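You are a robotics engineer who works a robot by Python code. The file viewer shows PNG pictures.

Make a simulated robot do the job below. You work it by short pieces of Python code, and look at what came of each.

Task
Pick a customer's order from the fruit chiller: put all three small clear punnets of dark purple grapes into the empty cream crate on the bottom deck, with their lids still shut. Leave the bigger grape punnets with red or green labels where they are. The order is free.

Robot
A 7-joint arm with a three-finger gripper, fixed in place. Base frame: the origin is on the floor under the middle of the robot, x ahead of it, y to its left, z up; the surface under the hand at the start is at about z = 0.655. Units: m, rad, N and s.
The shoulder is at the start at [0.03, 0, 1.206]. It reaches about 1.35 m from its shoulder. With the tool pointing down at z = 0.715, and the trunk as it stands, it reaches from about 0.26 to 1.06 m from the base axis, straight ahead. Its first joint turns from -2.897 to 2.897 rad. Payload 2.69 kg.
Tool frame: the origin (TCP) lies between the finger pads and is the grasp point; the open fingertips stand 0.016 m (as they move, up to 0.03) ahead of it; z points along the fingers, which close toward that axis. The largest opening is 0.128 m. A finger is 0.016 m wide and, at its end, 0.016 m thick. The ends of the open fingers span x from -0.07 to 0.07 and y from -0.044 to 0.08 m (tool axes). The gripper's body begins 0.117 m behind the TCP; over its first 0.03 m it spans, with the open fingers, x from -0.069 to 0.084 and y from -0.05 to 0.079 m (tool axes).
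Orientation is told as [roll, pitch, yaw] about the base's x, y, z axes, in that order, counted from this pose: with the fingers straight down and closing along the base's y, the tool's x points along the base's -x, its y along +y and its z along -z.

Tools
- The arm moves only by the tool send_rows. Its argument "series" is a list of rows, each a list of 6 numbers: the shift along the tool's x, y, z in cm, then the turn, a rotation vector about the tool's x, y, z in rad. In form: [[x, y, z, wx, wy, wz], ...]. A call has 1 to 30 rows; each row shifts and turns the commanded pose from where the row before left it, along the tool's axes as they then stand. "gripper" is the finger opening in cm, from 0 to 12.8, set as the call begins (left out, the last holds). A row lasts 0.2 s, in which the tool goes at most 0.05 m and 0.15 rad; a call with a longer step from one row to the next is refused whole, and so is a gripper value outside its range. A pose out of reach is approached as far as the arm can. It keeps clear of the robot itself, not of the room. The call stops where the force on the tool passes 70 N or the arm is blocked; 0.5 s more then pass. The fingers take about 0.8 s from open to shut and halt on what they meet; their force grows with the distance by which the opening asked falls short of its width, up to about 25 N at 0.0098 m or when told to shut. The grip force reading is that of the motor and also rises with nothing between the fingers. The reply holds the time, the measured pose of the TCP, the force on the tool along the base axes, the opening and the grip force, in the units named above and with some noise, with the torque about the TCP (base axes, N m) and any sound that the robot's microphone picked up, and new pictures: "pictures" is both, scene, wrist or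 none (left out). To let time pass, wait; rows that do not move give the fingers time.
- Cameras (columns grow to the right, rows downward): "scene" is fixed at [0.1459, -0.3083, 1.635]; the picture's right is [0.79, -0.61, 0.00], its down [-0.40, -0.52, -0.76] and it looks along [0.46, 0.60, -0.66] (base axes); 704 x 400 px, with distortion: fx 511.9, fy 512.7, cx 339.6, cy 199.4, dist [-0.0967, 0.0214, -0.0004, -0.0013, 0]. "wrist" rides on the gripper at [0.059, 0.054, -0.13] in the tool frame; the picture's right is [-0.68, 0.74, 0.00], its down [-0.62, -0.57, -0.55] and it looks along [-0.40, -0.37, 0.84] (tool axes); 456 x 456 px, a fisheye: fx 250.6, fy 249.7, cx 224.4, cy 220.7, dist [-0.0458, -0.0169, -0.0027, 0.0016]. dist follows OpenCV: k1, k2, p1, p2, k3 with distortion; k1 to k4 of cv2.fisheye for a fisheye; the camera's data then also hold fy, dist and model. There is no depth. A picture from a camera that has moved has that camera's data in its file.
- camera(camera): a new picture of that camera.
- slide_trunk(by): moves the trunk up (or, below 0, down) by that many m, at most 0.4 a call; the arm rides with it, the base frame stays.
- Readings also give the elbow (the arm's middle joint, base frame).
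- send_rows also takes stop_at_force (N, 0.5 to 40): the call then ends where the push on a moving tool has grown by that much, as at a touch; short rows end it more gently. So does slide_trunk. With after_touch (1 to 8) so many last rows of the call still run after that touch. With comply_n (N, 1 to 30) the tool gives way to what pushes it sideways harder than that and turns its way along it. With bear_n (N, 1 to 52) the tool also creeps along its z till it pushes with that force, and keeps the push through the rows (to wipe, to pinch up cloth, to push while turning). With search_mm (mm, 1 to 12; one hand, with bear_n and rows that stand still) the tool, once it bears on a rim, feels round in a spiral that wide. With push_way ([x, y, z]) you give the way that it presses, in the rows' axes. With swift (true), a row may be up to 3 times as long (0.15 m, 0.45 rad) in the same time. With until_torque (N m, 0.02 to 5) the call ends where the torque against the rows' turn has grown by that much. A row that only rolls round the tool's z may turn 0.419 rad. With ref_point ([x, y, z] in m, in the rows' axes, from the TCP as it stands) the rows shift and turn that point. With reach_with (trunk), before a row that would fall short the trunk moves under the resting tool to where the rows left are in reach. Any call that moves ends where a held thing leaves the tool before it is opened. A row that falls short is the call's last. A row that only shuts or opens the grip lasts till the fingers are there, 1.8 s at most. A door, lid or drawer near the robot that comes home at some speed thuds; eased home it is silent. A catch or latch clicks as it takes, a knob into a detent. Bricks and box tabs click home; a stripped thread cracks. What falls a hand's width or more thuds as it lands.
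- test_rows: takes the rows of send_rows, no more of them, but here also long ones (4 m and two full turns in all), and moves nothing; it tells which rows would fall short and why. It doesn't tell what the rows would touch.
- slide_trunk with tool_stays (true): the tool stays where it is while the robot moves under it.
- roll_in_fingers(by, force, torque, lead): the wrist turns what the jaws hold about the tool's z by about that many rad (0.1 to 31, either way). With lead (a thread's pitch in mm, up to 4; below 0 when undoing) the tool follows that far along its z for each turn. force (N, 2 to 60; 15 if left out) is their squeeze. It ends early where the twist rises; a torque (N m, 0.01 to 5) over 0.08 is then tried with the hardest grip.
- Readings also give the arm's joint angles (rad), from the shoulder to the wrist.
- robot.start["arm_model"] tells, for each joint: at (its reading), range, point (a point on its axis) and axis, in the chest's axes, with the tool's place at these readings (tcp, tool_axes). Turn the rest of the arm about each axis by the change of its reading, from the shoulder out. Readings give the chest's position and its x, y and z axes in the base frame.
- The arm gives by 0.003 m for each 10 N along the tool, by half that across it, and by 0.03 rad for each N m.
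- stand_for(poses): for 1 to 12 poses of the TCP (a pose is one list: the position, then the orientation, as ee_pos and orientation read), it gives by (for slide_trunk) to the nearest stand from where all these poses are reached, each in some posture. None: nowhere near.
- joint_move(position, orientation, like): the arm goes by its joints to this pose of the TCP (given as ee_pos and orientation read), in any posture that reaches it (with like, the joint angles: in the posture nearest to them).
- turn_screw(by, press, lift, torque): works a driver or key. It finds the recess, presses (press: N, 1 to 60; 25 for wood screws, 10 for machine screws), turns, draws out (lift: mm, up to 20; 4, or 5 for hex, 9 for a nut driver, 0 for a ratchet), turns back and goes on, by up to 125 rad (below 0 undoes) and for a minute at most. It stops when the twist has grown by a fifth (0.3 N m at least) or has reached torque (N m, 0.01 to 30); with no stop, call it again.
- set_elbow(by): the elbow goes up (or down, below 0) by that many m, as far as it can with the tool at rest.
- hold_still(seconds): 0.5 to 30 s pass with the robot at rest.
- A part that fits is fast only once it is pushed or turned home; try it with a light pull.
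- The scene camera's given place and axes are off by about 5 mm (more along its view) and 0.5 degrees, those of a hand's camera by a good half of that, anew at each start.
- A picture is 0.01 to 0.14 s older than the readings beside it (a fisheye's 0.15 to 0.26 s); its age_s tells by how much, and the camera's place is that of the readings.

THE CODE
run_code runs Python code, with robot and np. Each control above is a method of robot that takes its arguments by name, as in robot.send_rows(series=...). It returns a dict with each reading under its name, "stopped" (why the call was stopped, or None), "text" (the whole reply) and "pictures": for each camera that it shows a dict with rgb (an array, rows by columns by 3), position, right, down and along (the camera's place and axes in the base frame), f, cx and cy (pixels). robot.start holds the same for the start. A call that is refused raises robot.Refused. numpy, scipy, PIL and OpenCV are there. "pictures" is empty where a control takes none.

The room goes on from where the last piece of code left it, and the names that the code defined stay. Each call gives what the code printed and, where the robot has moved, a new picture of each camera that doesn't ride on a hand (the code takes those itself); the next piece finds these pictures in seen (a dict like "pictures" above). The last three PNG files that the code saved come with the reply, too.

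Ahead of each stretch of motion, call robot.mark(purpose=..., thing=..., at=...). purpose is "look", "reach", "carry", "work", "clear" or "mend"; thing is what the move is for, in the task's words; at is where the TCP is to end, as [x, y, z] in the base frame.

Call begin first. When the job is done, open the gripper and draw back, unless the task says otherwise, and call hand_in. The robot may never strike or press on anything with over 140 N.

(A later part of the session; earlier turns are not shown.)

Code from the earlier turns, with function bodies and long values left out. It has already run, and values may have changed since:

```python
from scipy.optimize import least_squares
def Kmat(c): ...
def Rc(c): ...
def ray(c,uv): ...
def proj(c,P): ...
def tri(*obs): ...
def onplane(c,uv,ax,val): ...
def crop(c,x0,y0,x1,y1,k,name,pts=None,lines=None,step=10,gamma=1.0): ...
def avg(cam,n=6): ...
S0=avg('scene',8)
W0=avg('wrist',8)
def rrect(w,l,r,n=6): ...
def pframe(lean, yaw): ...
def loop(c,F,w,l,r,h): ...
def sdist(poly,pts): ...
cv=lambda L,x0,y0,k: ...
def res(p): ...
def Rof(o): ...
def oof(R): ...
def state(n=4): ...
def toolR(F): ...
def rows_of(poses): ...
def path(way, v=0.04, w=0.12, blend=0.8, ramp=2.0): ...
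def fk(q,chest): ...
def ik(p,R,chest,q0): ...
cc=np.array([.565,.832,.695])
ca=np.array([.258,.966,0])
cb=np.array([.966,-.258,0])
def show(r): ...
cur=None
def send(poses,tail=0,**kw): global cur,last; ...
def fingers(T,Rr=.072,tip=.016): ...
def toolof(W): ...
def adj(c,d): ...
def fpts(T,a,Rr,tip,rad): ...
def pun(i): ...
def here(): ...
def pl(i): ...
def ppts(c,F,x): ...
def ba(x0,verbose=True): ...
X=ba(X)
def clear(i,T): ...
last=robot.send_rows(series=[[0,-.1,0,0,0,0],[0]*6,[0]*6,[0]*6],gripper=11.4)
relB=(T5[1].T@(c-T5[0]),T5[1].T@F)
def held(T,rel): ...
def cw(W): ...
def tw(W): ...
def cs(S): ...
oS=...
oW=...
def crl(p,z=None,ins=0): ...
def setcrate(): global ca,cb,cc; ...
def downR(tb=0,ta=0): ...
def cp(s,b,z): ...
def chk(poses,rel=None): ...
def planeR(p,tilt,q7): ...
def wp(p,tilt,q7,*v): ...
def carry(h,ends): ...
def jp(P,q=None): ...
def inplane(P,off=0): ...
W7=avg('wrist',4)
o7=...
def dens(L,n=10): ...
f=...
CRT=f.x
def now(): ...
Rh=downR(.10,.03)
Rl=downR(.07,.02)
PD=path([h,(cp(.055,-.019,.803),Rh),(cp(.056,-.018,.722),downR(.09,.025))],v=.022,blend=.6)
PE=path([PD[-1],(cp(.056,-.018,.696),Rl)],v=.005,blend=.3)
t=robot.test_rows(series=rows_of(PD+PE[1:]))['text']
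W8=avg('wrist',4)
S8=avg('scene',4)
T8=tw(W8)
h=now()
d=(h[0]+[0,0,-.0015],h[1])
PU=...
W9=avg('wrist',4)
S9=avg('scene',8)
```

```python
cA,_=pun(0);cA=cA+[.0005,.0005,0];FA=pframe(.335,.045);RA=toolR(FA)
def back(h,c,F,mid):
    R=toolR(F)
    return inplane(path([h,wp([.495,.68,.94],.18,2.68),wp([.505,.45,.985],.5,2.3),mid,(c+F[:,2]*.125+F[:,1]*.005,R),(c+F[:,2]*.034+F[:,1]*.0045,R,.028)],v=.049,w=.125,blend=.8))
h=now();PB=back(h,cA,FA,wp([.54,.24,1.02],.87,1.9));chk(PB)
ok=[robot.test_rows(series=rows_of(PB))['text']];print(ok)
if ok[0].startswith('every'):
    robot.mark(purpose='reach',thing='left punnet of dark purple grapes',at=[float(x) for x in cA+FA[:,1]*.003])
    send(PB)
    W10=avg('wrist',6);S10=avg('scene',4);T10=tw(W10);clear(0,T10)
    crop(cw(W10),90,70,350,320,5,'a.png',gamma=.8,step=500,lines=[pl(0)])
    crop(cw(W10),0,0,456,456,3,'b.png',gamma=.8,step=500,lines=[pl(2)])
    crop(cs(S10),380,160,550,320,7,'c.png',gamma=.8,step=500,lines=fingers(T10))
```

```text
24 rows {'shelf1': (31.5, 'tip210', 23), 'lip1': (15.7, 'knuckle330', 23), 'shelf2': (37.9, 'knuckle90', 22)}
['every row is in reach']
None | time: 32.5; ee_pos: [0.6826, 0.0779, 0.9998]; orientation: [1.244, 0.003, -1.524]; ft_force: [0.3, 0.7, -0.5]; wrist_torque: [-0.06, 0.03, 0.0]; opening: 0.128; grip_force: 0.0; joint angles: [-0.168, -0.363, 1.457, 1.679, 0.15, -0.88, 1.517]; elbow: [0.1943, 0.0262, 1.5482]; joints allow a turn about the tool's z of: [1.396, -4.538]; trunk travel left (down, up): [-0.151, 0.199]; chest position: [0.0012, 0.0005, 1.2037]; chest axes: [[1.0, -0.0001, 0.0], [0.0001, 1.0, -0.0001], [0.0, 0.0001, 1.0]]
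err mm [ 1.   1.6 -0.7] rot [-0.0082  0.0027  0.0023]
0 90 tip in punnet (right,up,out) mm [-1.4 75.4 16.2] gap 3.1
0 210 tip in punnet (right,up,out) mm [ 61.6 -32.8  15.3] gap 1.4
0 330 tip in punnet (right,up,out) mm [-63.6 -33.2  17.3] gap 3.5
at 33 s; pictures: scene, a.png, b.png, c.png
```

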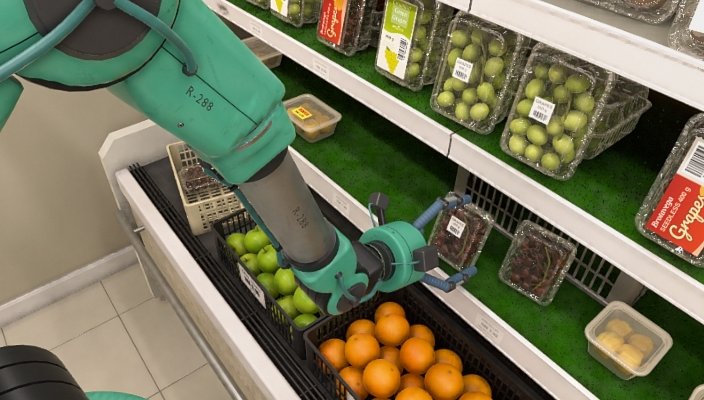

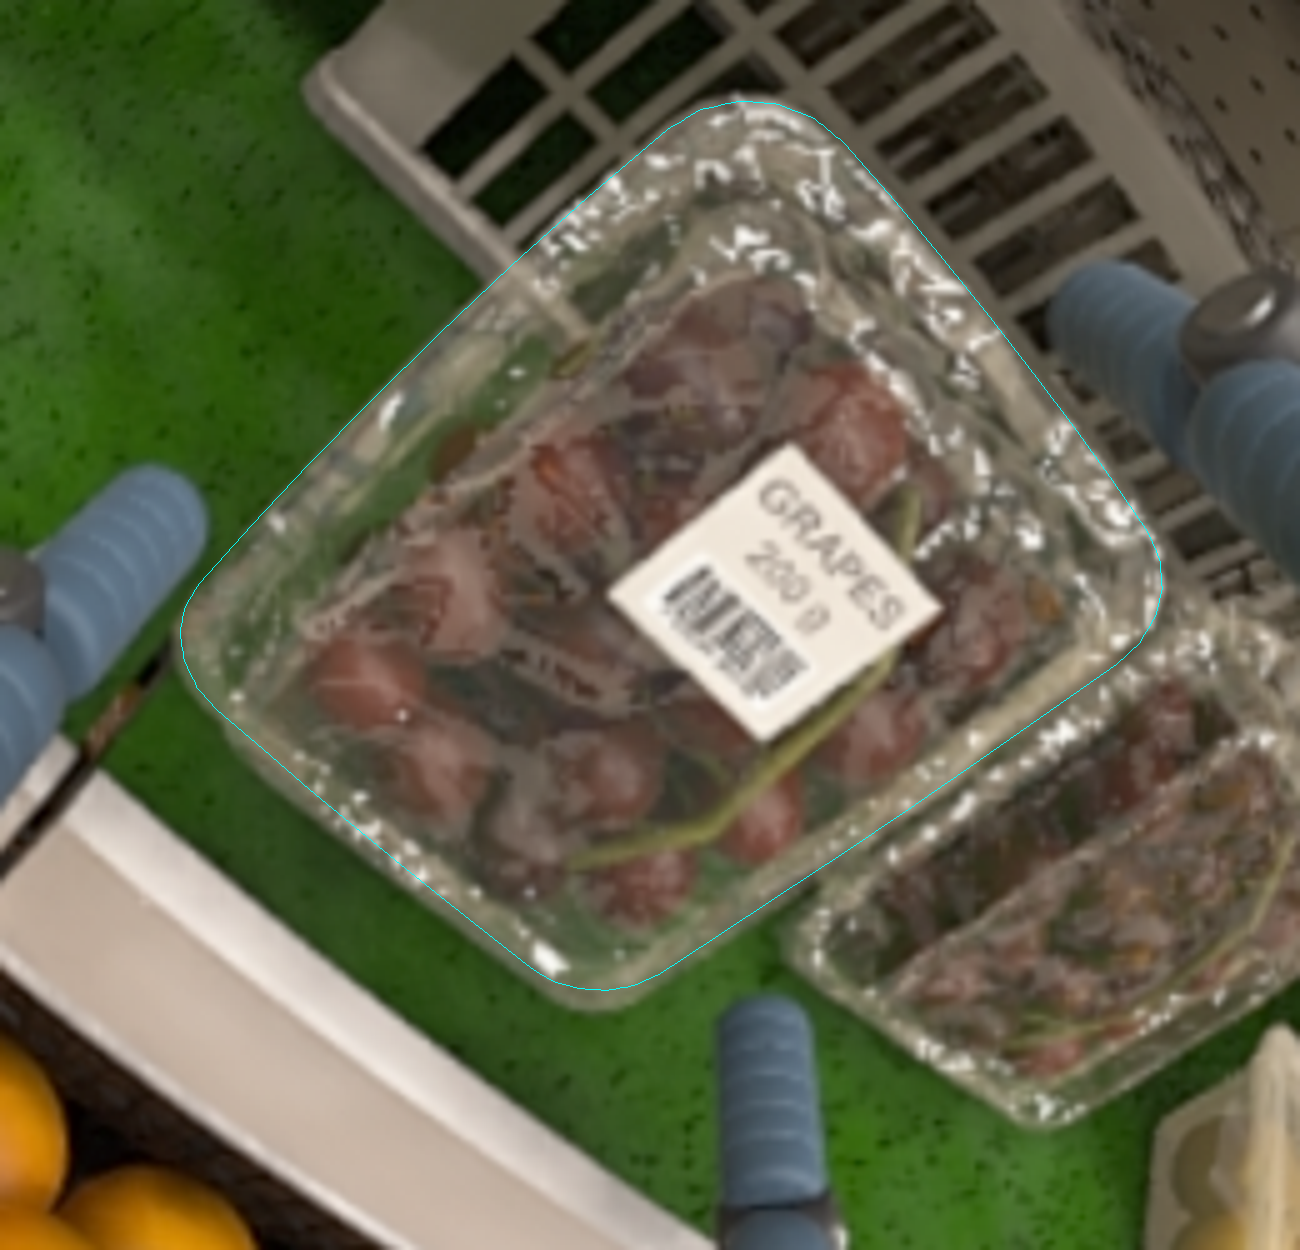

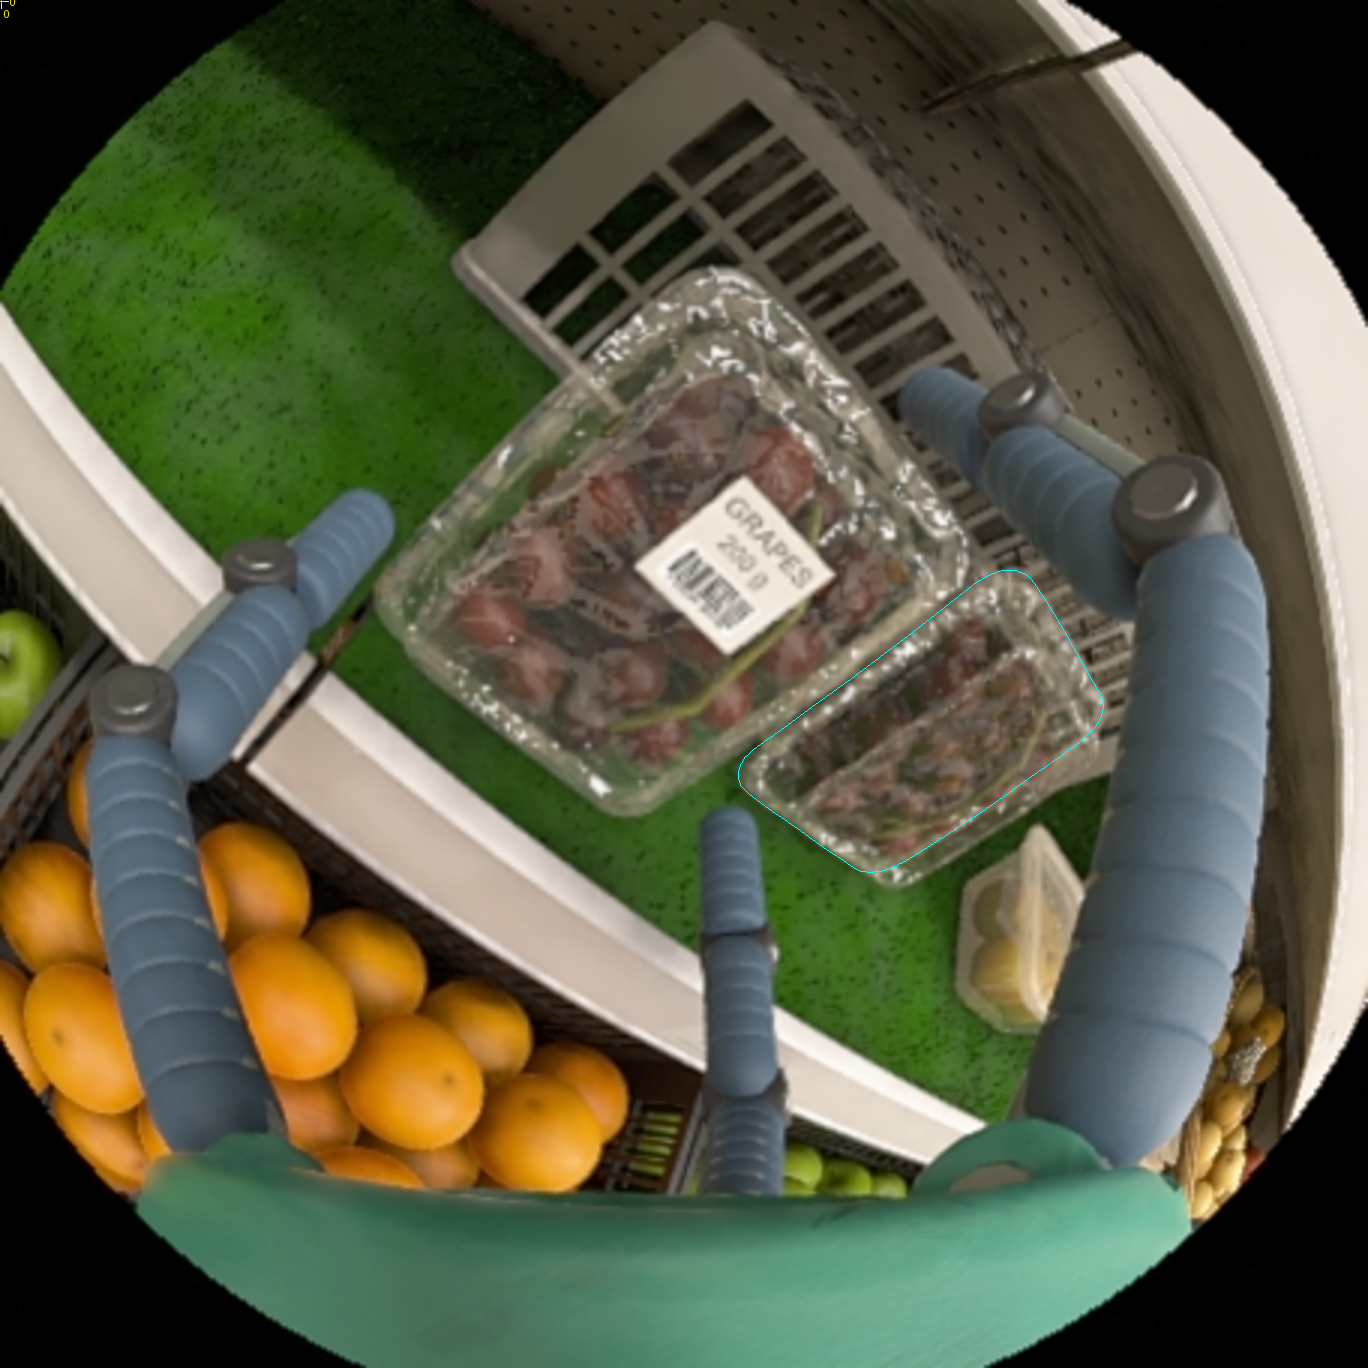

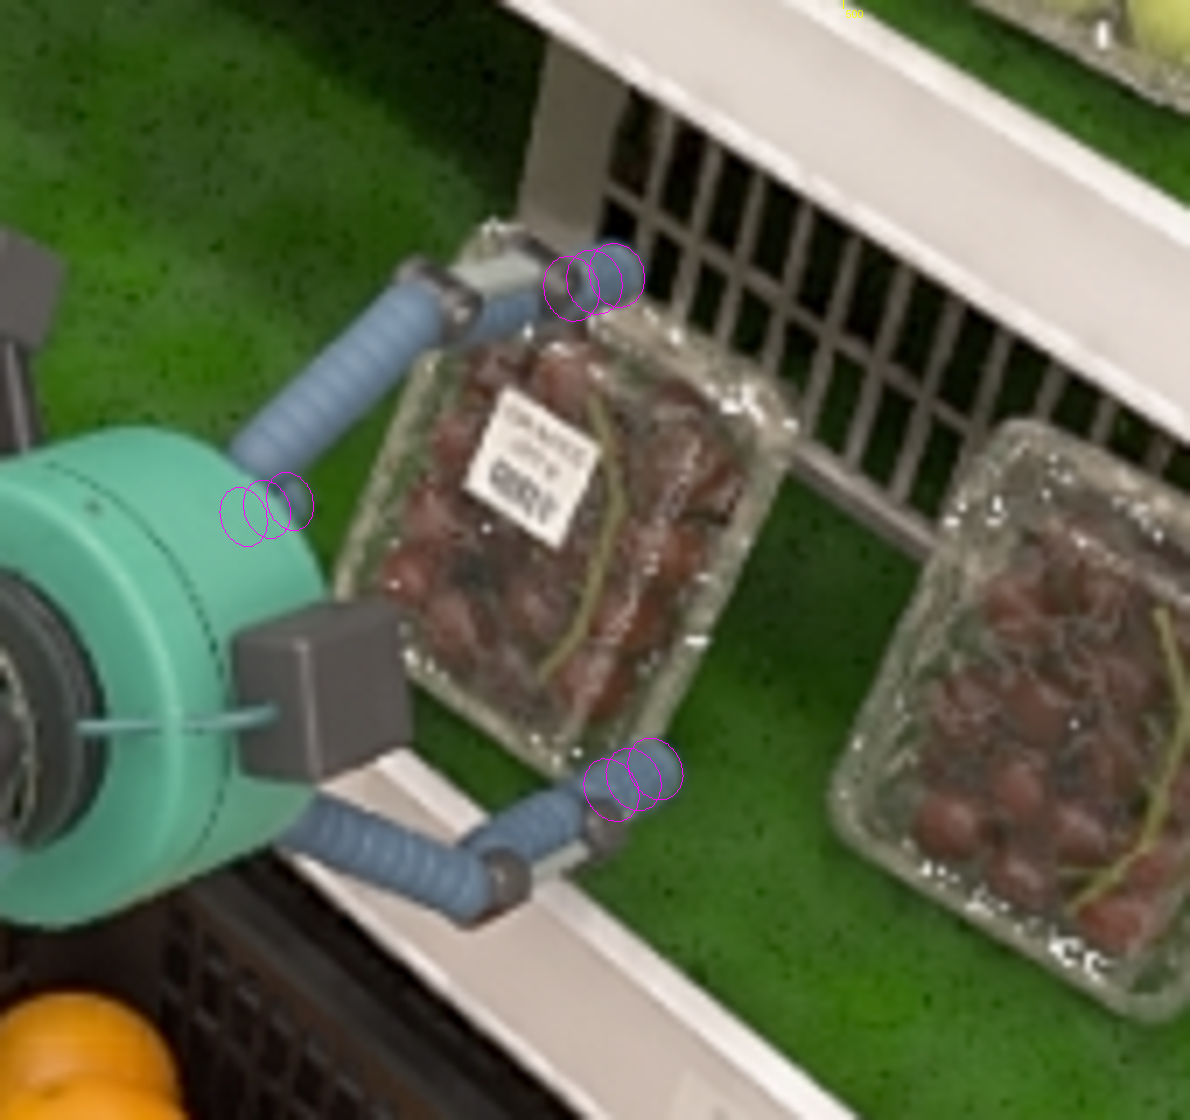

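```python
last=robot.send_rows(series=[[-.05,.03,.6,0,0,0],[-.02,0,.8,0,0,0],[0,0,.8,0,0,0],[0,0,.5,0,0,0],[0,0,.3,0,0,0]]);show(last)
W11=avg('wrist',4);S11=avg('scene',4);T11=tw(W11);clear(0,T11)
crop(cw(W11),70,60,360,330,4,'a.png',gamma=.8,step=500,lines=[pl(0)])
crop(cs(S11),380,160,550,320,7,'c.png',gamma=.8,step=500,lines=[pl(0)])
```

```text
None | time: 34.1; ee_pos: [0.7107, 0.0775, 0.9893]; orientation: [1.242, 0.003, -1.524]; ft_force: [0.2, -0.1, -0.1]; wrist_torque: [0.03, 0.01, -0.02]; opening: 0.128; grip_force: 0.0; joint angles: [-0.155, -0.297, 1.459, 1.599, 0.136, -0.866, 1.52]; elbow: [0.2205, 0.0271, 1.5364]; joints allow a turn about the tool's z of: [1.396, -4.538]; trunk travel left (down, up): [-0.151, 0.199]; chest position: [0.0013, 0.0005, 1.2037]; chest axes: [[1.0, -0.0001, -0.0001], [0.0001, 1.0, 0.0], [0.0001, 0.0, 1.0]]
0 90 tip in punnet (right,up,out) mm [ -1.   76.2 -14.6] gap 3.9
0 210 tip in punnet (right,up,out) mm [ 62.2 -31.9 -15.5] gap 2.1
0 330 tip in punnet (right,up,out) mm [-63.  -32.6 -13.6] gap 2.8
at 34 s; pictures: scene, a.png, c.png
```

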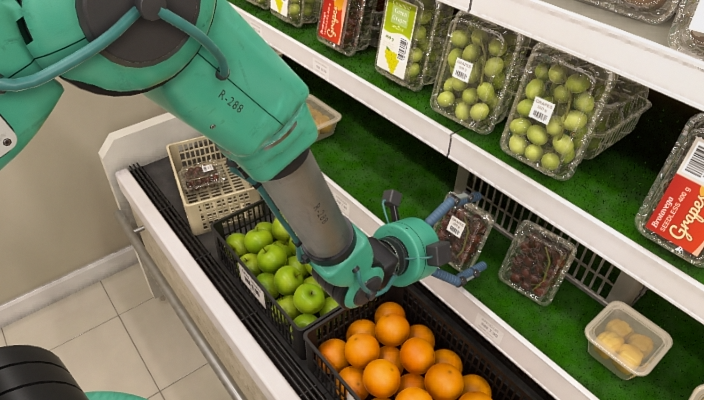

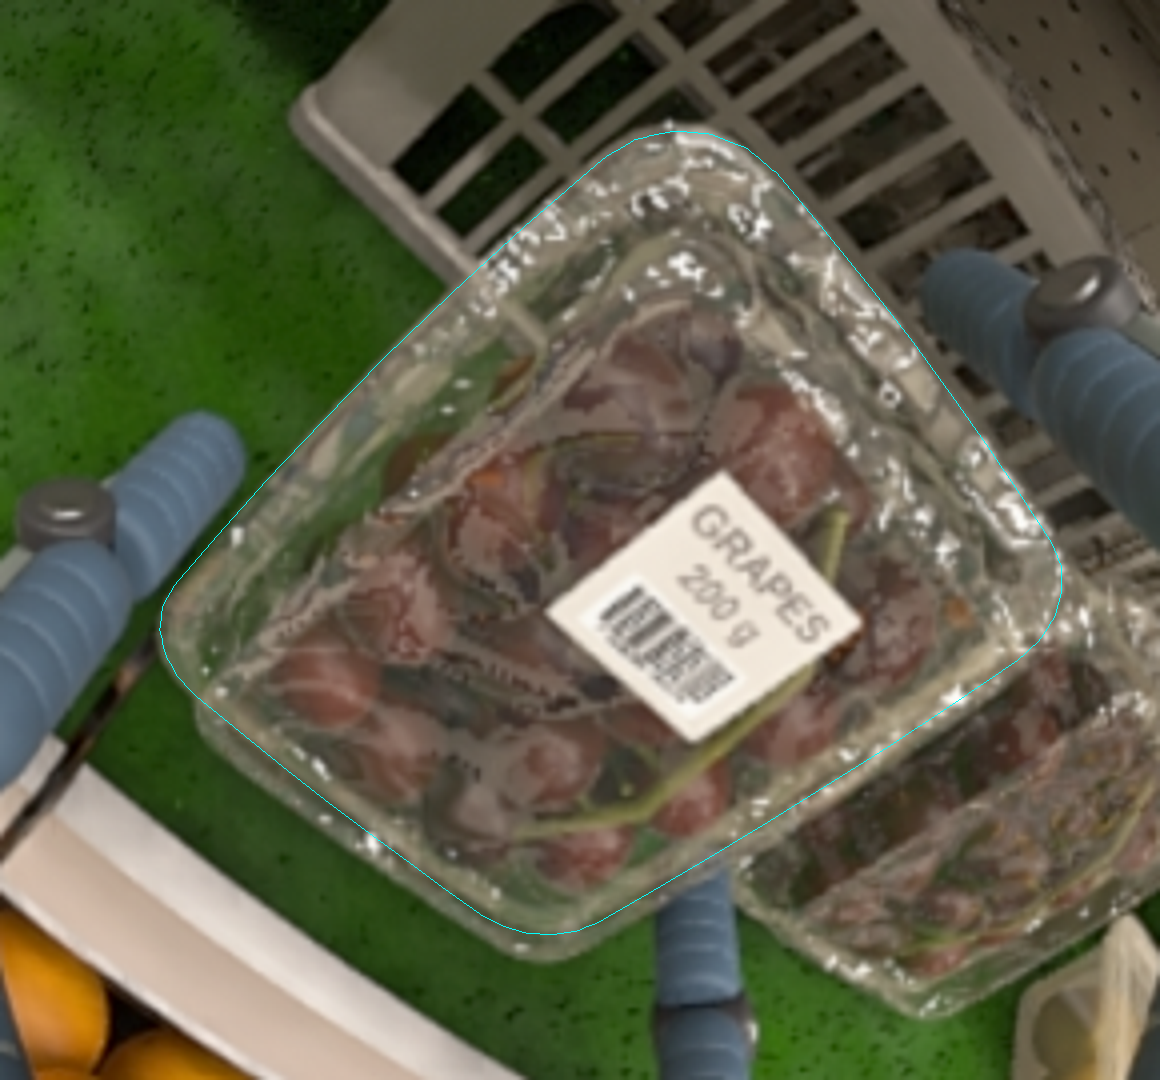

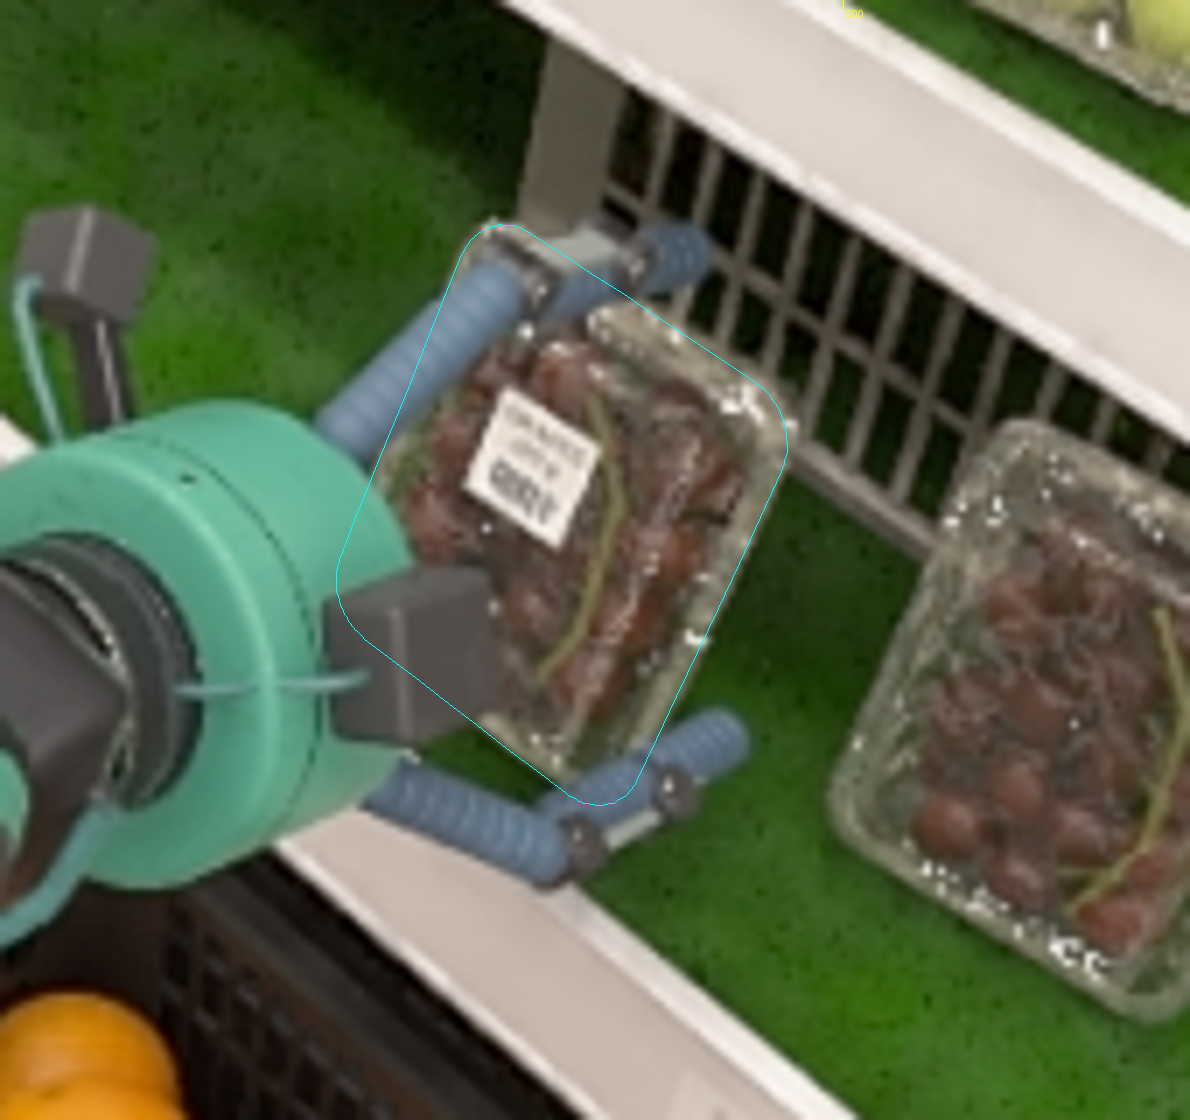

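```python
last=robot.send_rows(series=[[0,-.1,0,0,0,0],[0]*6,[0]*6],gripper=11.1);show(last)
h=now();c,F=pun(0);relA=(h[1].T@(c-h[0])*[0,1,1]+[0,.001,0],h[1].T@F);print(relA[0])
Rn=downR(.02,0)
def carry2(h,mid,ends):
    p=h[0];z=h[1][:,2]*[1,1,0];z/=np.linalg.norm(z)
    return inplane(path([h,(p-.005*z+[0,0,.022],h[1],.016),(p-.03*z+[0,0,.036],h[1],.022)]+mid+[wp([.51,.45,.985],.5,2.3),wp([.50,.66,.945],.2,2.63)]+ends,v=.049,w=.13,blend=.65))
PC=carry2(h,[(np.array([.60,.085,1.04]),planeR([.6,.04,0],1.17,1.62),.035),wp([.54,.25,1.02],.85,1.92)],[(cp(-.06,-.025,.885),downR(.04,.03)),(cp(-.055,-.014,.815),Rn,.03)])
chk(PC,relA);t=robot.test_rows(series=rows_of(PC))['text'];print(t)
if t.startswith('every') and last['grip_force']>11 and .115<last['opening']<.121:
    robot.mark(purpose='carry',thing='second punnet of dark purple grapes, to the cream crate',at=[float(x) for x in cp(-.045,-.014,.695)])
    send(PC)
W12=avg('wrist',4);S12=avg('scene',4);T12=tw(W12);print(T12[0],oof(T12[1]))
crop(cw(W12),0,0,456,456,3,'a.png',gamma=.8,step=50,lines=[held(T12,relA),held(T8,relB),crl(CRT),(crl(CRT,.659,.007),'red')])
crop(cs(S12),130,0,330,250,5,'c.png',gamma=.8,step=500,lines=[held(T12,relA),crl(CRT)])
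```

```text
None | time: 35.0; ee_pos: [0.7102, 0.0772, 0.9897]; orientation: [1.242, 0.001, -1.526]; ft_force: [-1.1, -2.0, 4.4]; mean force: [-0.51, -0.77, 1.89]; wrist_torque: [-0.06, -0.03, -0.09]; opening: 0.1181; grip_force: 18.7; joint angles: [-0.157, -0.286, 1.445, 1.609, 0.141, -0.871, 1.517]; elbow: [0.2195, 0.0314, 1.5375]; joints allow a turn about the tool's z of: [1.396, -4.538]; trunk travel left (down, up): [-0.151, 0.199]; chest position: [0.0011, 0.0004, 1.2037]; chest axes: [[1.0, -0.0001, 0.0001], [0.0001, 1.0, 0.0], [-0.0001, 0.0, 1.0]]
[ 0.     -0.0028  0.001 ]
25 rows {'shelf1': (0.9, 'punnet', 0), 'lip1': (12.9, 'knuckle330', 0), 'shelf2': (17.9, 'knuckle90', 3), 'front': (30.7, 'punnet', 24), 'back': (51.2, 'tip90', 24), 'near': (44.4, 'tip210', 24)}
every row is in reach
None | time: 42.1; ee_pos: [0.5284, 0.7782, 0.8185]; orientation: [0.019, 0.008, -1.811]; ft_force: [0.2, -0.1, -3.0]; wrist_torque: [-0.02, -0.03, 0.0]; opening: 0.1168; grip_force: 14.0; joint angles: [-1.007, 0.906, 0.471, 0.873, -0.019, 0.878, 2.827]; elbow: [0.296, 0.4186, 1.3822]; joints allow a turn about the tool's z of: [0.175, -5.76]; trunk travel left (down, up): [-0.151, 0.199]; chest position: [0.0013, 0.0006, 1.2037]; chest axes: [[1.0, -0.0001, -0.0001], [0.0001, 1.0, -0.0002], [0.0001, 0.0002, 1.0]]
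err mm [-6.1 -1.1  3.5] rot [ 0.001   0.0081 -0.0068]
[0.5286 0.7784 0.8181] [ 0.019   0.0059 -1.8107]
at 42 s; pictures: scene, a.png, c.png
```

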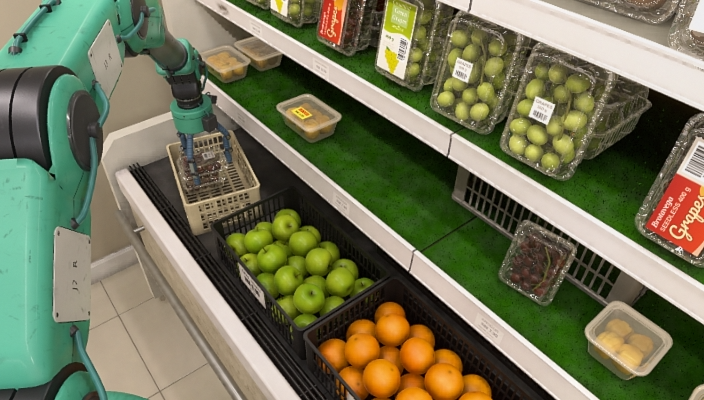

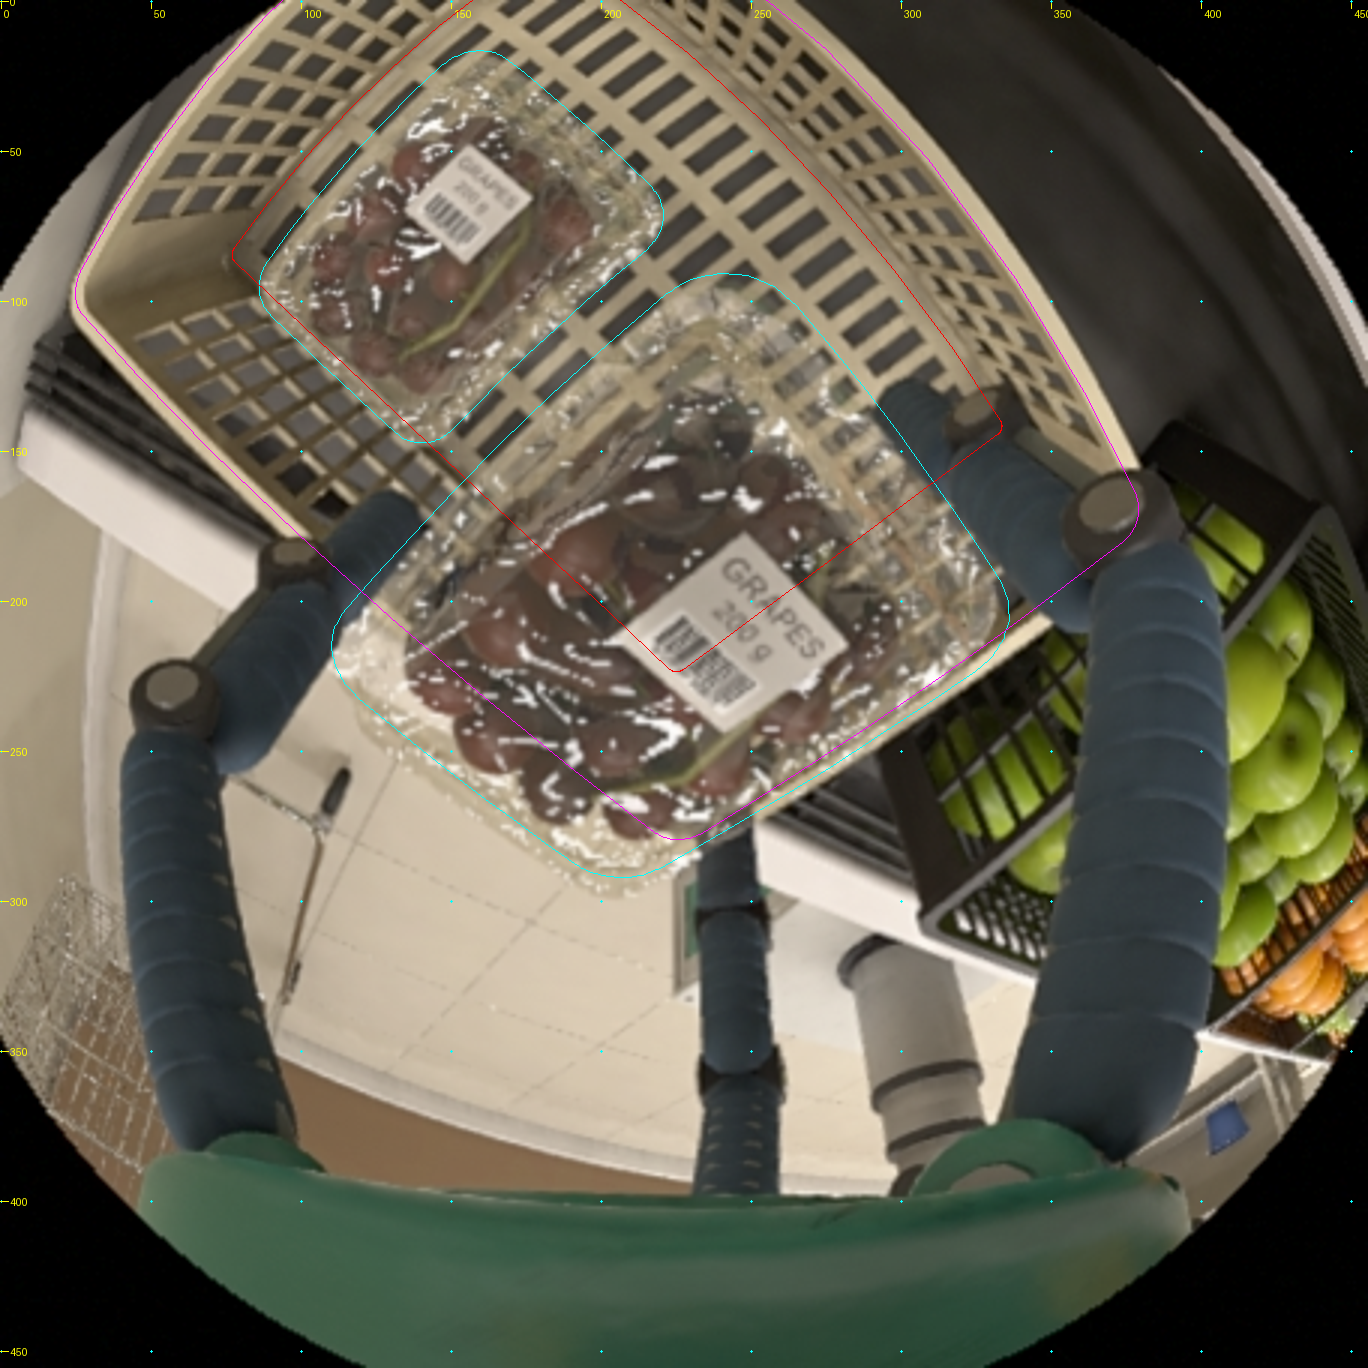

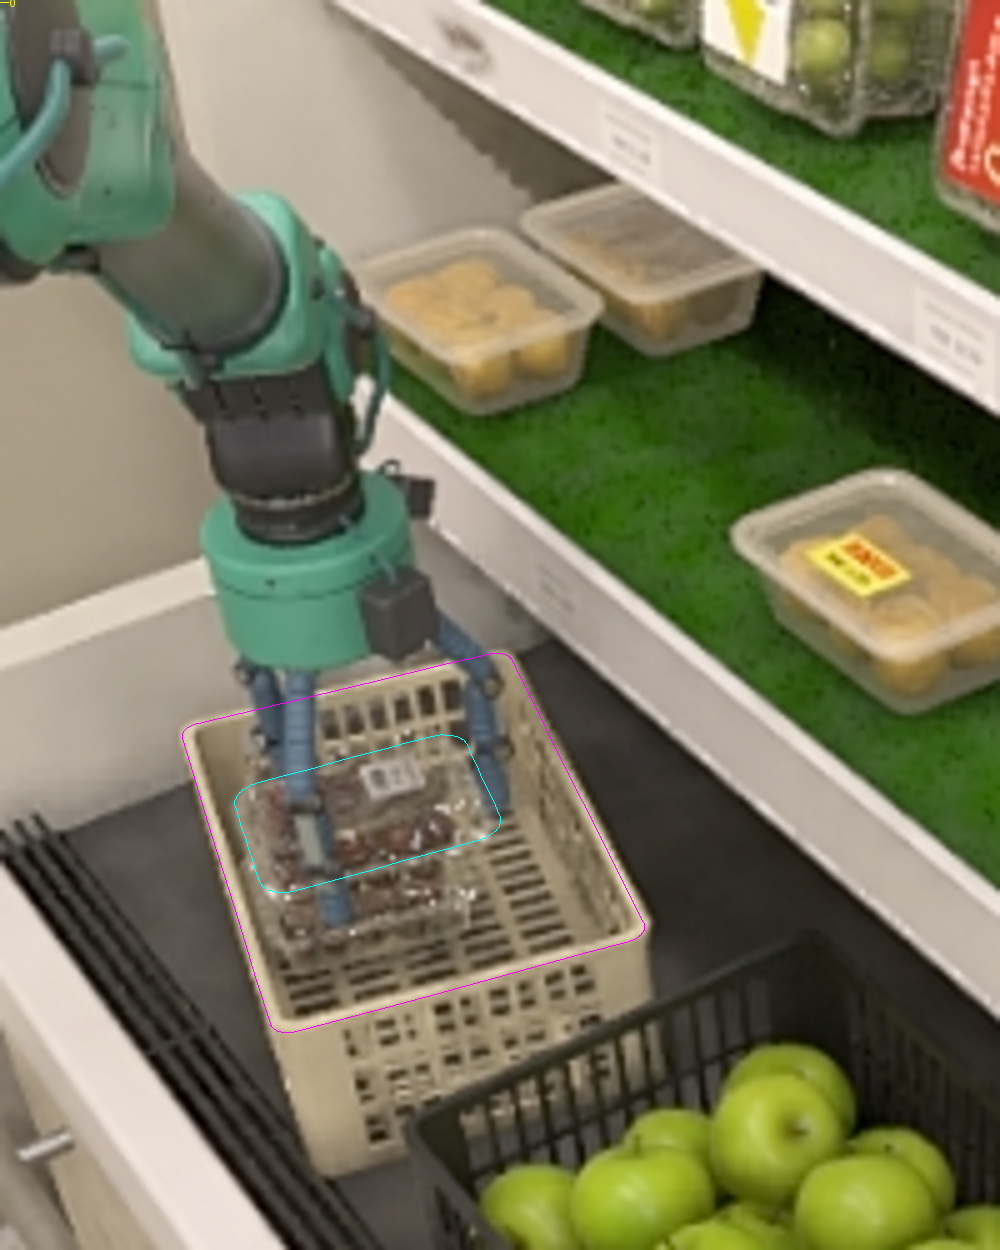

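```python
h=now()
PD=path([h,(cp(-.057,-.016,.79),Rn),(cp(-.058,-.016,.7245),Rn)],v=.022,blend=.6);chk(PD,relA)
PE=path([PD[-1],(cp(-.049,-.016,.718),Rn),(cp(-.044,-.016,.706),Rn),(cp(-.044,-.016,.70),Rn)],v=.007,blend=.4);chk(PE,relA)
send(PD+PE[1:]);print(now()[0]-cur[0])
if not last['stopped'] and np.linalg.norm(np.array(last['ft_force'])-[0,0,-2.2])<2.5:
    send(path([PE[-1],(cp(-.045,-.016,.686),downR(.01,0))],v=.004,blend=.2),stop_at_force=2.5)
W13=avg('wrist',4);S13=avg('scene',4);T13=tw(W13);print(T13[0],oof(T13[1]),(T13[0]-cc)@ca,(T13[0]-cc)@cb)
crop(cw(W13),0,0,456,456,3,'a.png',gamma=.8,step=50,lines=[held(T13,relA),held(T8,relB),crl(CRT),(crl(CRT,.659,.007),'red')])
crop(cs(S13),130,0,330,250,5,'c.png',gamma=.8,step=500,lines=[held(T13,relA),crl(CRT)])
```

```text
7 rows {'shelf1': (25.3, 'cam', 3), 'lip1': (27.3, 'cam', 3), 'front': (10.5, 'punnet', 6), 'back': (17.4, 'knuckle90', 6), 'near': (4.2, 'knuckle210', 6)}
6 rows {'shelf1': (29.1, 'cam', 0), 'lip1': (31.0, 'cam', 0), 'front': (10.5, 'punnet', 5), 'back': (17.0, 'knuckle90', 5), 'near': (4.2, 'knuckle210', 0)}
None | time: 45.0; ee_pos: [0.5359, 0.7929, 0.7077]; orientation: [0.003, 0.03, -1.81]; ft_force: [-2.5, -4.3, 12.9]; wrist_torque: [1.0, 0.28, 0.32]; opening: 0.1168; grip_force: 14.3; joint angles: [-1.0, 1.1, 0.447, 0.752, 0.01, 0.813, 2.805]; elbow: [0.3113, 0.4391, 1.2899]; joints allow a turn about the tool's z of: [0.0, -5.76]; trunk travel left (down, up): [-0.151, 0.199]; chest position: [-0.0005, -0.0002, 1.2034]; chest axes: [[1.0, -0.0001, 0.0003], [0.0001, 1.0, 0.0005], [-0.0003, -0.0005, 1.0]]
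err mm [0.6 2.5 7.7] rot [ 0.0171  0.0301 -0.0076]
[0.0003 0.0018 0.0067]
[0.5356 0.7922 0.7067] [ 0.0026  0.0286 -1.8109] -0.04215780682968205 -0.016147852638772258
at 45 s; pictures: scene, a.png, c.png
```

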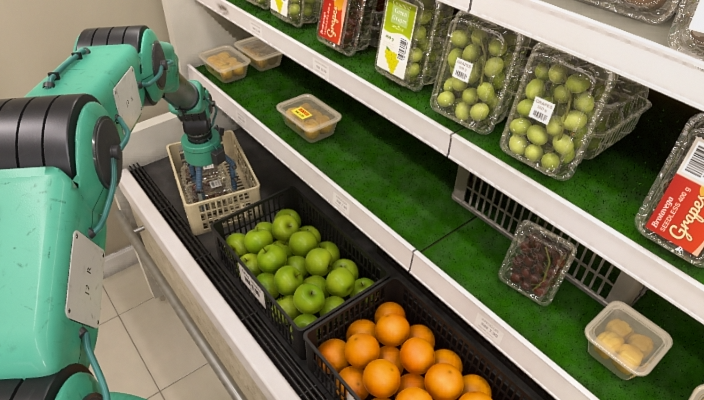

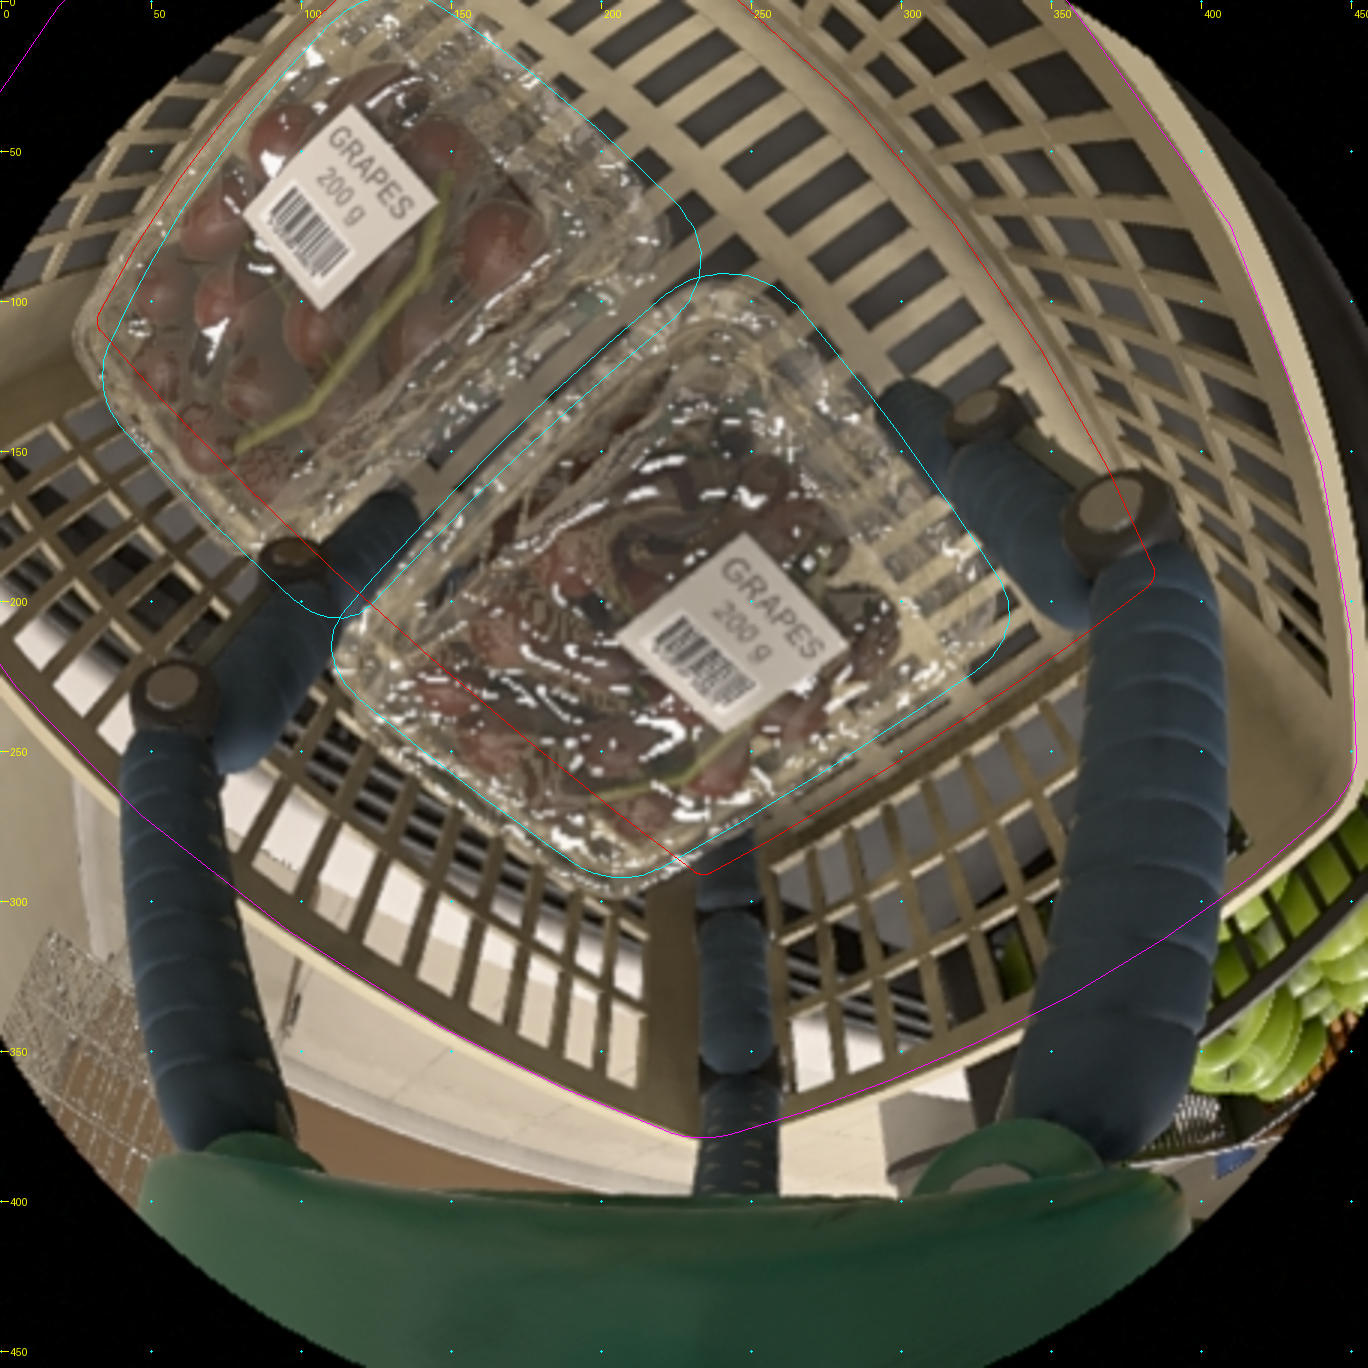

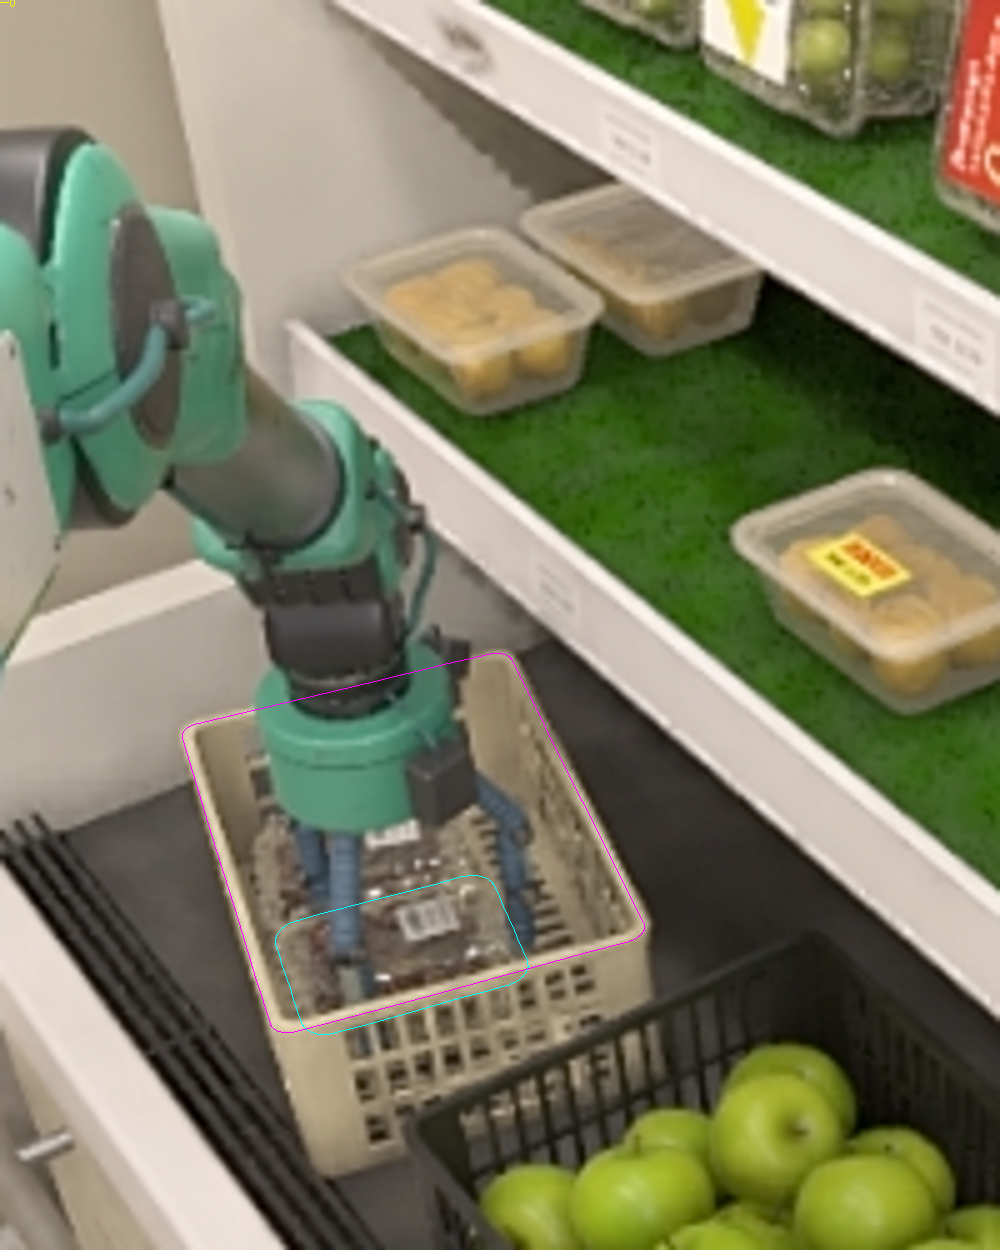

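```python
robot.mark(purpose='mend',thing='second punnet: fingertip off the first punnet\'s rim',at=[float(x) for x in cp(-.057,-.016,.708)])
PM=[PE[-1],(cp(-.045,-.016,.706),Rn),(cp(-.049,-.016,.7095),Rn),(cp(-.055,-.016,.7095),Rn),(cp(-.0575,-.016,.708),Rn)]
send(PM);T=now();print((T[0]-cc)@ca,(T[0]-cc)@cb,T[0][2])
robot.mark(purpose='carry',thing='second punnet of dark purple grapes, to the cream crate',at=[float(x) for x in cp(-.0575,-.016,.692)])
if np.linalg.norm(np.array(last['ft_force'])-[0,0,-2.2])<2.5:
    send(path([PM[-1],(cp(-.0575,-.016,.685),downR(.01,0))],v=.004,blend=.2),stop_at_force=2.5)
W13=avg('wrist',4);S13=avg('scene',4);T13=tw(W13);print(T13[0],oof(T13[1]),(T13[0]-cc)@ca,(T13[0]-cc)@cb)
crop(cw(W13),0,0,456,456,3,'a.png',gamma=.8,step=50,lines=[held(T13,relA),crl(CRT),(crl(CRT,.659,.007),'red')])
crop(cs(S13),130,0,330,250,5,'c.png',gamma=.8,step=500,lines=[held(T13,relA),crl(CRT)])
```

```text
None | time: 46.3; ee_pos: [0.5297, 0.7777, 0.7076]; orientation: [0.016, 0.001, -1.817]; ft_force: [-0.2, 0.9, -2.3]; wrist_torque: [-0.01, 0.01, -0.01]; opening: 0.1168; grip_force: 13.8; joint angles: [-1.004, 1.072, 0.463, 0.784, -0.024, 0.819, 2.84]; elbow: [0.3073, 0.4393, 1.2984]; joints allow a turn about the tool's z of: [0.175, -5.76]; trunk travel left (down, up): [-0.151, 0.199]; chest position: [0.0009, 0.0004, 1.2038]; chest axes: [[1.0, -0.0001, -0.0001], [0.0001, 1.0, -0.0003], [0.0001, 0.0003, 1.0]]
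err mm [-2.3  0.4 -0.4] rot [ 0.004   0.001  -0.0009]
-0.05748810937787124 -0.01692640502203542 0.7073638767670939
stopped in row 6: the force on the tool changed by as much as was asked; the commanded pose now lies on the row's line, as far along as the tool got | time: 47.9; ee_pos: [0.5305, 0.7794, 0.6947]; orientation: [0.013, -0.004, -1.819]; ft_force: [0.1, -0.7, -2.0]; wrist_torque: [-0.06, -0.03, -0.03]; opening: 0.1168; grip_force: 13.5; joint angles: [-1.004, 1.101, 0.452, 0.763, -0.019, 0.826, 2.834]; elbow: [0.3135, 0.4378, 1.2882]; joints allow a turn about the tool's z of: [0.175, -5.76]; trunk travel left (down, up): [-0.151, 0.199]; chest position: [0.0009, 0.0005, 1.2038]; chest axes: [[1.0, -0.0001, -0.0001], [0.0001, 1.0, -0.0003], [0.0001, 0.0003, 1.0]]; stopped in row 6: the force on the tool changed by as much as was asked; the commanded pose now lies on the row's line, as far along as the tool got
err mm [-1.5  2.1  9.7] rot [-0.003 -0.004  0.001]
[0.5315 0.7784 0.6925] [ 0.013  -0.007  -1.8181] -0.05653865581891818 -0.01678211272107482
at 48 s; pictures: scene, a.png, c.png
```

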